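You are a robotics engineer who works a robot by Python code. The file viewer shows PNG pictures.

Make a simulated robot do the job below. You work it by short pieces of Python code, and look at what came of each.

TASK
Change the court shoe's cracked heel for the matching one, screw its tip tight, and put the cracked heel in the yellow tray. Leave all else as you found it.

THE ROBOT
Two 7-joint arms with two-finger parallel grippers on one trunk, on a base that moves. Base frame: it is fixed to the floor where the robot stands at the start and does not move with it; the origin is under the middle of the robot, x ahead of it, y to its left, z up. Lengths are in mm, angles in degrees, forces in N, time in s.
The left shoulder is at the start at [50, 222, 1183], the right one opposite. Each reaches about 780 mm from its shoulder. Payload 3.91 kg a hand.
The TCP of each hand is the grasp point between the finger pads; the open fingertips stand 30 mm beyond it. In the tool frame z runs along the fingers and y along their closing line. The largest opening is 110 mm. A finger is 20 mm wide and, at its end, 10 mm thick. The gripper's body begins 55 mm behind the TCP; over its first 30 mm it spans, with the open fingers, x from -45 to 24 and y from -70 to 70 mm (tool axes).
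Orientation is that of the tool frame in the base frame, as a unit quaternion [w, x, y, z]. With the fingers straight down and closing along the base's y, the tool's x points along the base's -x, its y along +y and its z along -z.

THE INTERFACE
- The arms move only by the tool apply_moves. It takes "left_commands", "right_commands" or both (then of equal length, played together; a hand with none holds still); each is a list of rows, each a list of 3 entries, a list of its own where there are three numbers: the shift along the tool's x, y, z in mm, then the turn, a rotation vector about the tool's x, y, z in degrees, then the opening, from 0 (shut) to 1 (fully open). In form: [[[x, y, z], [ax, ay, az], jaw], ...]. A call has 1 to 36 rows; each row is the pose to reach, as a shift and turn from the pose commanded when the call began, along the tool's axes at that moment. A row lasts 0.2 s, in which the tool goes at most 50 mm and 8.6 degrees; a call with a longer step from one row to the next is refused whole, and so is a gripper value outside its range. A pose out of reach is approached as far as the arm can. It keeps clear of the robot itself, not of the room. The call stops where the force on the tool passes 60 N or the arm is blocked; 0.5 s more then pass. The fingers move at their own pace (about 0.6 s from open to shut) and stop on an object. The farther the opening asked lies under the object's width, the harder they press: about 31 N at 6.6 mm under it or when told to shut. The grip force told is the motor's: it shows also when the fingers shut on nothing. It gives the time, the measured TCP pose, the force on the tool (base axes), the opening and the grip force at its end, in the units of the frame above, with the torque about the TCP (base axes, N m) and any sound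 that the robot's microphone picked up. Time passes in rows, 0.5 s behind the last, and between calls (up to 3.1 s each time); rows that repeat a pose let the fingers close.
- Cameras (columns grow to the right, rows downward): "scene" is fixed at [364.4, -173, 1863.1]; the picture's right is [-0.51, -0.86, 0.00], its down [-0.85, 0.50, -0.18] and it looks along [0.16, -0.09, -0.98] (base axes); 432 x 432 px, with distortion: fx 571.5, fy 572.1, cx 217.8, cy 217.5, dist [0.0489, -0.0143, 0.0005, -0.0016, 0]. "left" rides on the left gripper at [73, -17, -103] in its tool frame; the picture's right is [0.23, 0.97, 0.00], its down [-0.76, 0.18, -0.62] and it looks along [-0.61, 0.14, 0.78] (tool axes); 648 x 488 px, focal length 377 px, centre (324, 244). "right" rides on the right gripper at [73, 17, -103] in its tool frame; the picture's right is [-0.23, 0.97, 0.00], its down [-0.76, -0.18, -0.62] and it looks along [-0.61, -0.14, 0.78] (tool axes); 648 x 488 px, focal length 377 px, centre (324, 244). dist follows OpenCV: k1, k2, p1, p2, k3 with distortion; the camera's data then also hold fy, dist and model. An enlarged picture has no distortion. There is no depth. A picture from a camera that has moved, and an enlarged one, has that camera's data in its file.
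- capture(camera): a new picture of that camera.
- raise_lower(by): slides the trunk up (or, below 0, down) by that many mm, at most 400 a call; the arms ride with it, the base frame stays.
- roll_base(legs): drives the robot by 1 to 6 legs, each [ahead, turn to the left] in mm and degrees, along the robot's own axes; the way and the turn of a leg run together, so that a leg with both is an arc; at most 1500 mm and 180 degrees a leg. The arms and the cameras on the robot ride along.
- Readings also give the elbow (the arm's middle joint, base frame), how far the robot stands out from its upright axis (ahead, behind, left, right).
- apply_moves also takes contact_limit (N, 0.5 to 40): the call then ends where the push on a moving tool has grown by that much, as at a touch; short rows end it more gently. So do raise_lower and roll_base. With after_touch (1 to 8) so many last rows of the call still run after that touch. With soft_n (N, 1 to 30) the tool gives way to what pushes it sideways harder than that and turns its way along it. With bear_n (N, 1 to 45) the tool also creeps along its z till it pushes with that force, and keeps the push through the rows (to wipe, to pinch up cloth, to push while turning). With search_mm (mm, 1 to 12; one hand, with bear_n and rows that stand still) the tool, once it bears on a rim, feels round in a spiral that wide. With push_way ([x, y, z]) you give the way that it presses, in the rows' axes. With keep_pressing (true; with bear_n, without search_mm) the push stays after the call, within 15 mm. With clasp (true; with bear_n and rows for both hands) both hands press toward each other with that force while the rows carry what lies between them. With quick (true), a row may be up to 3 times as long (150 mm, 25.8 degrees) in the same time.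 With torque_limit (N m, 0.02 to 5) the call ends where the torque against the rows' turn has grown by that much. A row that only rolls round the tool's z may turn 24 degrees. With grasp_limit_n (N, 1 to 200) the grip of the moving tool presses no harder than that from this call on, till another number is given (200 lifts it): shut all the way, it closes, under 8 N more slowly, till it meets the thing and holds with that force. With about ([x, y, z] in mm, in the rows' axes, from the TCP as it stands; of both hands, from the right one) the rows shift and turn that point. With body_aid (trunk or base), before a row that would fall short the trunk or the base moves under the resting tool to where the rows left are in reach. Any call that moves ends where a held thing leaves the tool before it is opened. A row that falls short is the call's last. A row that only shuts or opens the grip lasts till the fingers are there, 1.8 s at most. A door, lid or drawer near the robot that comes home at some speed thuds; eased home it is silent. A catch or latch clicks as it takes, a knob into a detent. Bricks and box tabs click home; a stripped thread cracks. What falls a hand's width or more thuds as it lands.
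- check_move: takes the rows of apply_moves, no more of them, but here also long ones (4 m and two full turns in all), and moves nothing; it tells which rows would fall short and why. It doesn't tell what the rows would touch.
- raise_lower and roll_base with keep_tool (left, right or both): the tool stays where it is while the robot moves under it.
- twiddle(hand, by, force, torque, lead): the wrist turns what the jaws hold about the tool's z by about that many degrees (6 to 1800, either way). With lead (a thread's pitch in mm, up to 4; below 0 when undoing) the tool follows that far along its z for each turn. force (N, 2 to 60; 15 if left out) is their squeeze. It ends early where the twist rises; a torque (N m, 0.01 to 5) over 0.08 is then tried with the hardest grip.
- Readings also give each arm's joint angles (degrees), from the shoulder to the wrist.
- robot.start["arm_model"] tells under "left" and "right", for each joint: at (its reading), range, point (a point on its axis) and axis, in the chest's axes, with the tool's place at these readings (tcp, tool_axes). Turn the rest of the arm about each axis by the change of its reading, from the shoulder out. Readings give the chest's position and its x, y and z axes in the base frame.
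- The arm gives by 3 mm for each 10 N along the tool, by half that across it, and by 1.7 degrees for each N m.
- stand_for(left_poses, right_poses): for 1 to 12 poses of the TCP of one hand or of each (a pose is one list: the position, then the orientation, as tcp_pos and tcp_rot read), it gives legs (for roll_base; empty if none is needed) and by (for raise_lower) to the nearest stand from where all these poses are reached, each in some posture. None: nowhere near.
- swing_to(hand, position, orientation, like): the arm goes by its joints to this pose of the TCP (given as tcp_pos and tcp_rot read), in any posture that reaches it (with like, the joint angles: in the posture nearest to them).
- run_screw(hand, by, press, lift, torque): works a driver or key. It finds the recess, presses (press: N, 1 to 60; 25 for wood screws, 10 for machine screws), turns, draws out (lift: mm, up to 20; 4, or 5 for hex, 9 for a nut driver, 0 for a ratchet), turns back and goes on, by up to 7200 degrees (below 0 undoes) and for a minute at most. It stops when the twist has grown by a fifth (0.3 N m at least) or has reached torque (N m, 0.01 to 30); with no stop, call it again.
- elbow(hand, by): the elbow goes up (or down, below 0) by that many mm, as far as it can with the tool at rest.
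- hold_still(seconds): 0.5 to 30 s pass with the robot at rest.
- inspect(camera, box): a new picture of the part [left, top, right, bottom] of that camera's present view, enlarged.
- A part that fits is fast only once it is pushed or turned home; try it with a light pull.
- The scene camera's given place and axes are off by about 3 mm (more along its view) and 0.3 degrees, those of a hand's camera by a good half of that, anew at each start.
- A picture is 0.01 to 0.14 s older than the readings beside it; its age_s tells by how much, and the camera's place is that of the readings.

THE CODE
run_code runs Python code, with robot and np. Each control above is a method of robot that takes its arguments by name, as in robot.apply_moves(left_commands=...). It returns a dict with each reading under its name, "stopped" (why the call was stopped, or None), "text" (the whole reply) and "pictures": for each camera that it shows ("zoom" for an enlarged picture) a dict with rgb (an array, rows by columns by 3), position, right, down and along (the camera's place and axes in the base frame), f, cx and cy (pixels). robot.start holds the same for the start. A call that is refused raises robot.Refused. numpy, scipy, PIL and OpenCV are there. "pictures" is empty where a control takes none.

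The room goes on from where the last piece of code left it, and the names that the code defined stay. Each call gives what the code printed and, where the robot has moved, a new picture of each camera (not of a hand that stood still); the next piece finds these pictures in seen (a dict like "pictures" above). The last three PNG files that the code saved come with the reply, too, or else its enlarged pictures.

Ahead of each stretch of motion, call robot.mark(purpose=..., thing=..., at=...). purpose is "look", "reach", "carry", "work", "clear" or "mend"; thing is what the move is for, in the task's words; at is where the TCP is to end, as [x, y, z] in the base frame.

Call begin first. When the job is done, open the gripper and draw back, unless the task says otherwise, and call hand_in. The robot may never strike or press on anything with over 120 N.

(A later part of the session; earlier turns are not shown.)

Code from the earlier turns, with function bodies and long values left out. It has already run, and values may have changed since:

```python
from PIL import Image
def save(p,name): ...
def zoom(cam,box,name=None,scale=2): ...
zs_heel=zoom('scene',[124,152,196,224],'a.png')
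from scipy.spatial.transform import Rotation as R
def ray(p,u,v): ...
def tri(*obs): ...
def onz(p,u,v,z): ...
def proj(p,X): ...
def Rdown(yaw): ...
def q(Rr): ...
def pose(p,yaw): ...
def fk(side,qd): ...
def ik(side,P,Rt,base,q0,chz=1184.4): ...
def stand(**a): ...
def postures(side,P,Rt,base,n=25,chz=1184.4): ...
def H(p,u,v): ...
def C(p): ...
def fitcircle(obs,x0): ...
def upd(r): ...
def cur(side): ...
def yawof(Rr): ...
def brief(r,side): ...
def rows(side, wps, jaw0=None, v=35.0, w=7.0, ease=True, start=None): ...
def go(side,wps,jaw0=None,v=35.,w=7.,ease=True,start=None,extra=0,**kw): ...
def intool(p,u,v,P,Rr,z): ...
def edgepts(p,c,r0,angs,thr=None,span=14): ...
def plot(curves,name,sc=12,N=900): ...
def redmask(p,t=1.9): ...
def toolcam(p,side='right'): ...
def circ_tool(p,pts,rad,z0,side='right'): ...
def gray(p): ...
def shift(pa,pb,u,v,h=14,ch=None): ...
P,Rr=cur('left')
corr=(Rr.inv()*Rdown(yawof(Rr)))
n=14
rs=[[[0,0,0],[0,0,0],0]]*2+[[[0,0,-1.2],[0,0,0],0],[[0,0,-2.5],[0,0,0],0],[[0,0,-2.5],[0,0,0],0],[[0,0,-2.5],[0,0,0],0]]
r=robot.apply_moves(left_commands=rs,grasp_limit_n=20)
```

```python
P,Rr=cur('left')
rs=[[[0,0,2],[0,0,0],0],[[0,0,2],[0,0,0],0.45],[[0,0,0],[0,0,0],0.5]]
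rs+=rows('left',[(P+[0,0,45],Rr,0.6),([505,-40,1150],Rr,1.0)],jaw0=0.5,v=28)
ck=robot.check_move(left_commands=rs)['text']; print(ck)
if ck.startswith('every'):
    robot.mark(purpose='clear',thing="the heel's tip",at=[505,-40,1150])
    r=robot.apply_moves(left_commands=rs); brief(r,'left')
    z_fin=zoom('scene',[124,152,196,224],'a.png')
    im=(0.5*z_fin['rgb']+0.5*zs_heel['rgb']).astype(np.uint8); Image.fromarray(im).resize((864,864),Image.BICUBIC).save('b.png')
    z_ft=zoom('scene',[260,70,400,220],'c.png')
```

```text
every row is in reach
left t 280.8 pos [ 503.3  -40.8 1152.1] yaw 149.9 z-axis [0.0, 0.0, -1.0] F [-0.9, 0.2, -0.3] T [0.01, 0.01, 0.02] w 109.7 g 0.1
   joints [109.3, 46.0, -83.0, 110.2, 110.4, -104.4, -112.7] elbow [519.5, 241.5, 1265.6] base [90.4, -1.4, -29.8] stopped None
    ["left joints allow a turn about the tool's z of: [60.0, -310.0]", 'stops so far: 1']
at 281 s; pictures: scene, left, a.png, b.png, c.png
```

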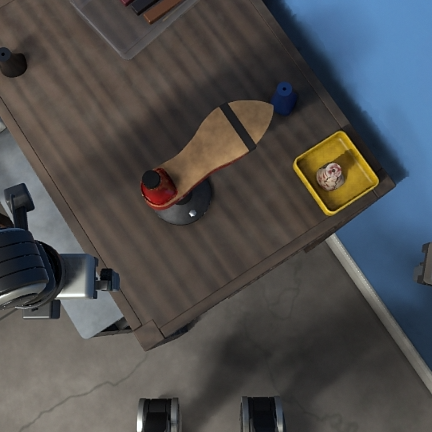

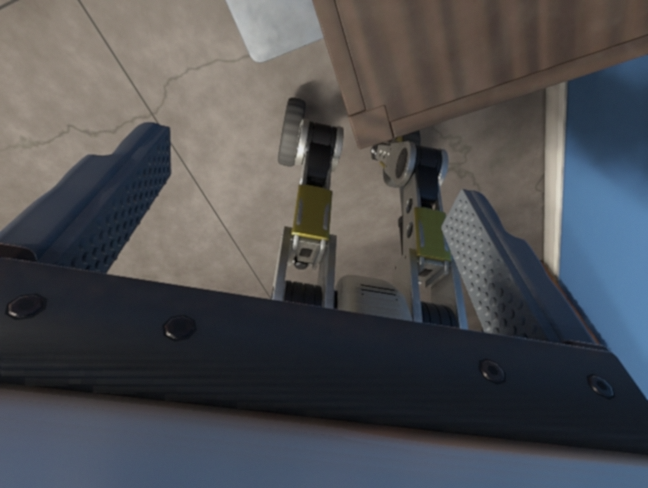

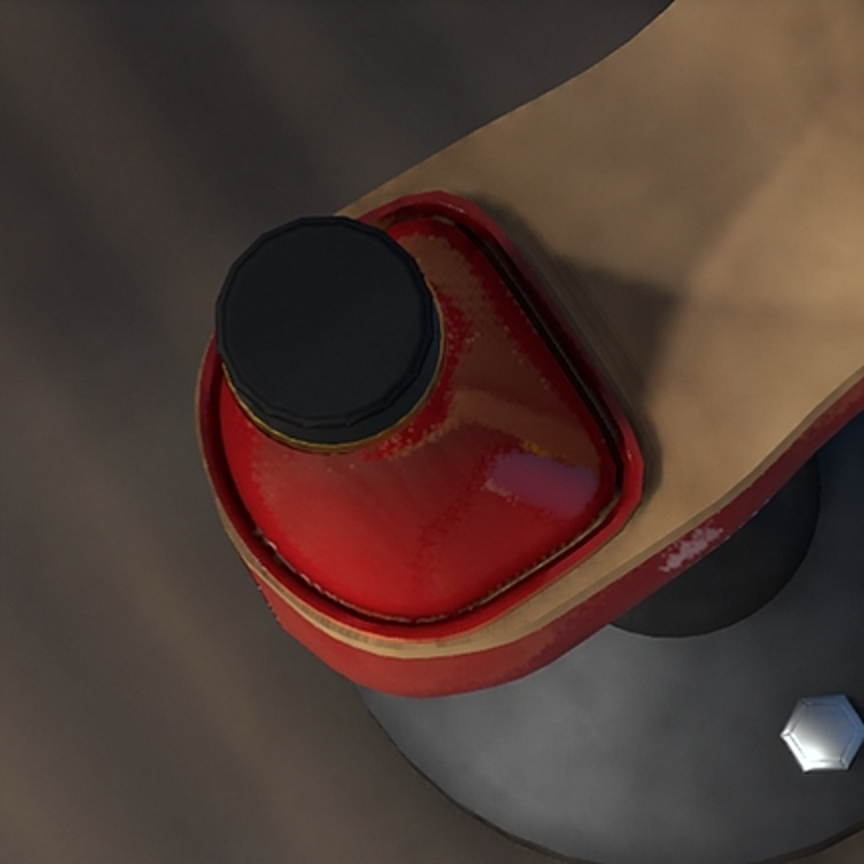

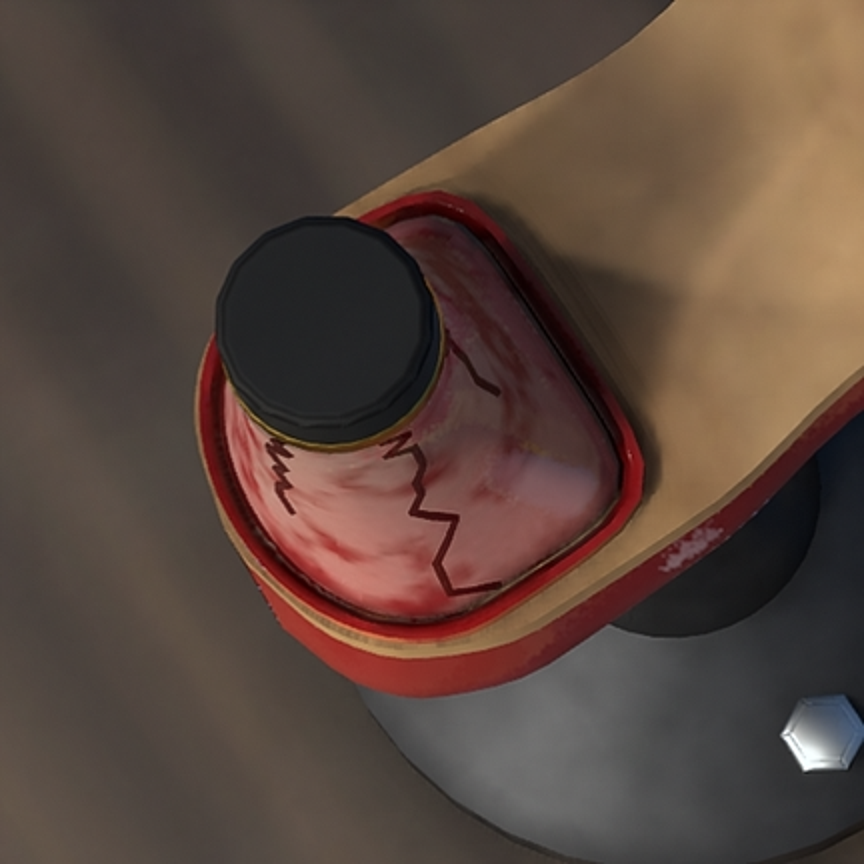

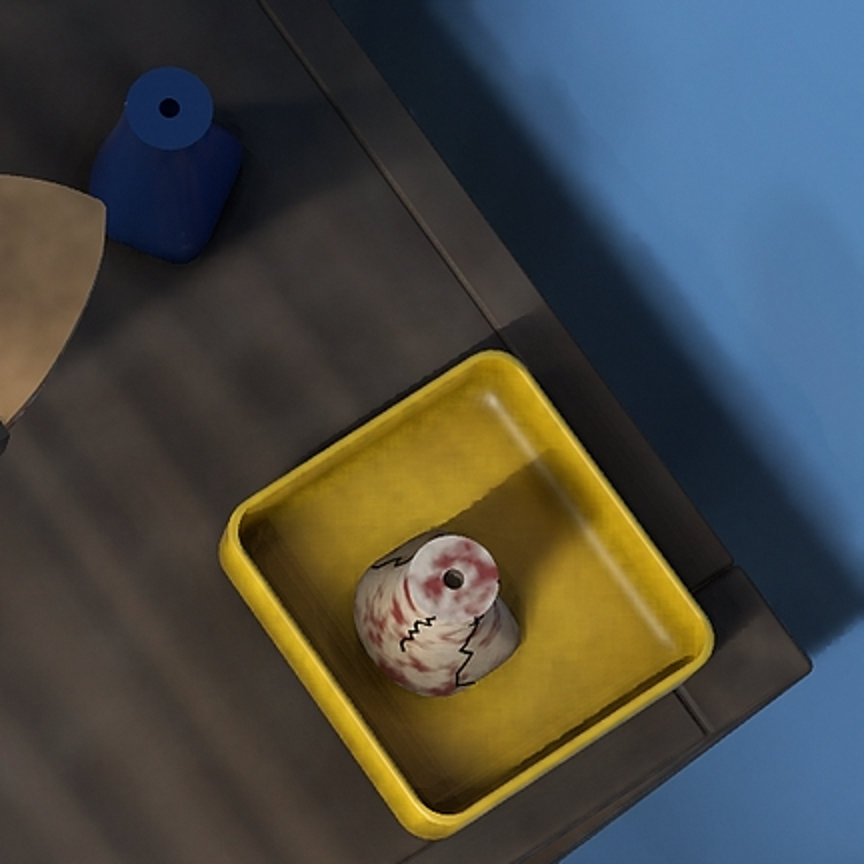

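Request:
hand_in()

```text
Handed in.
```

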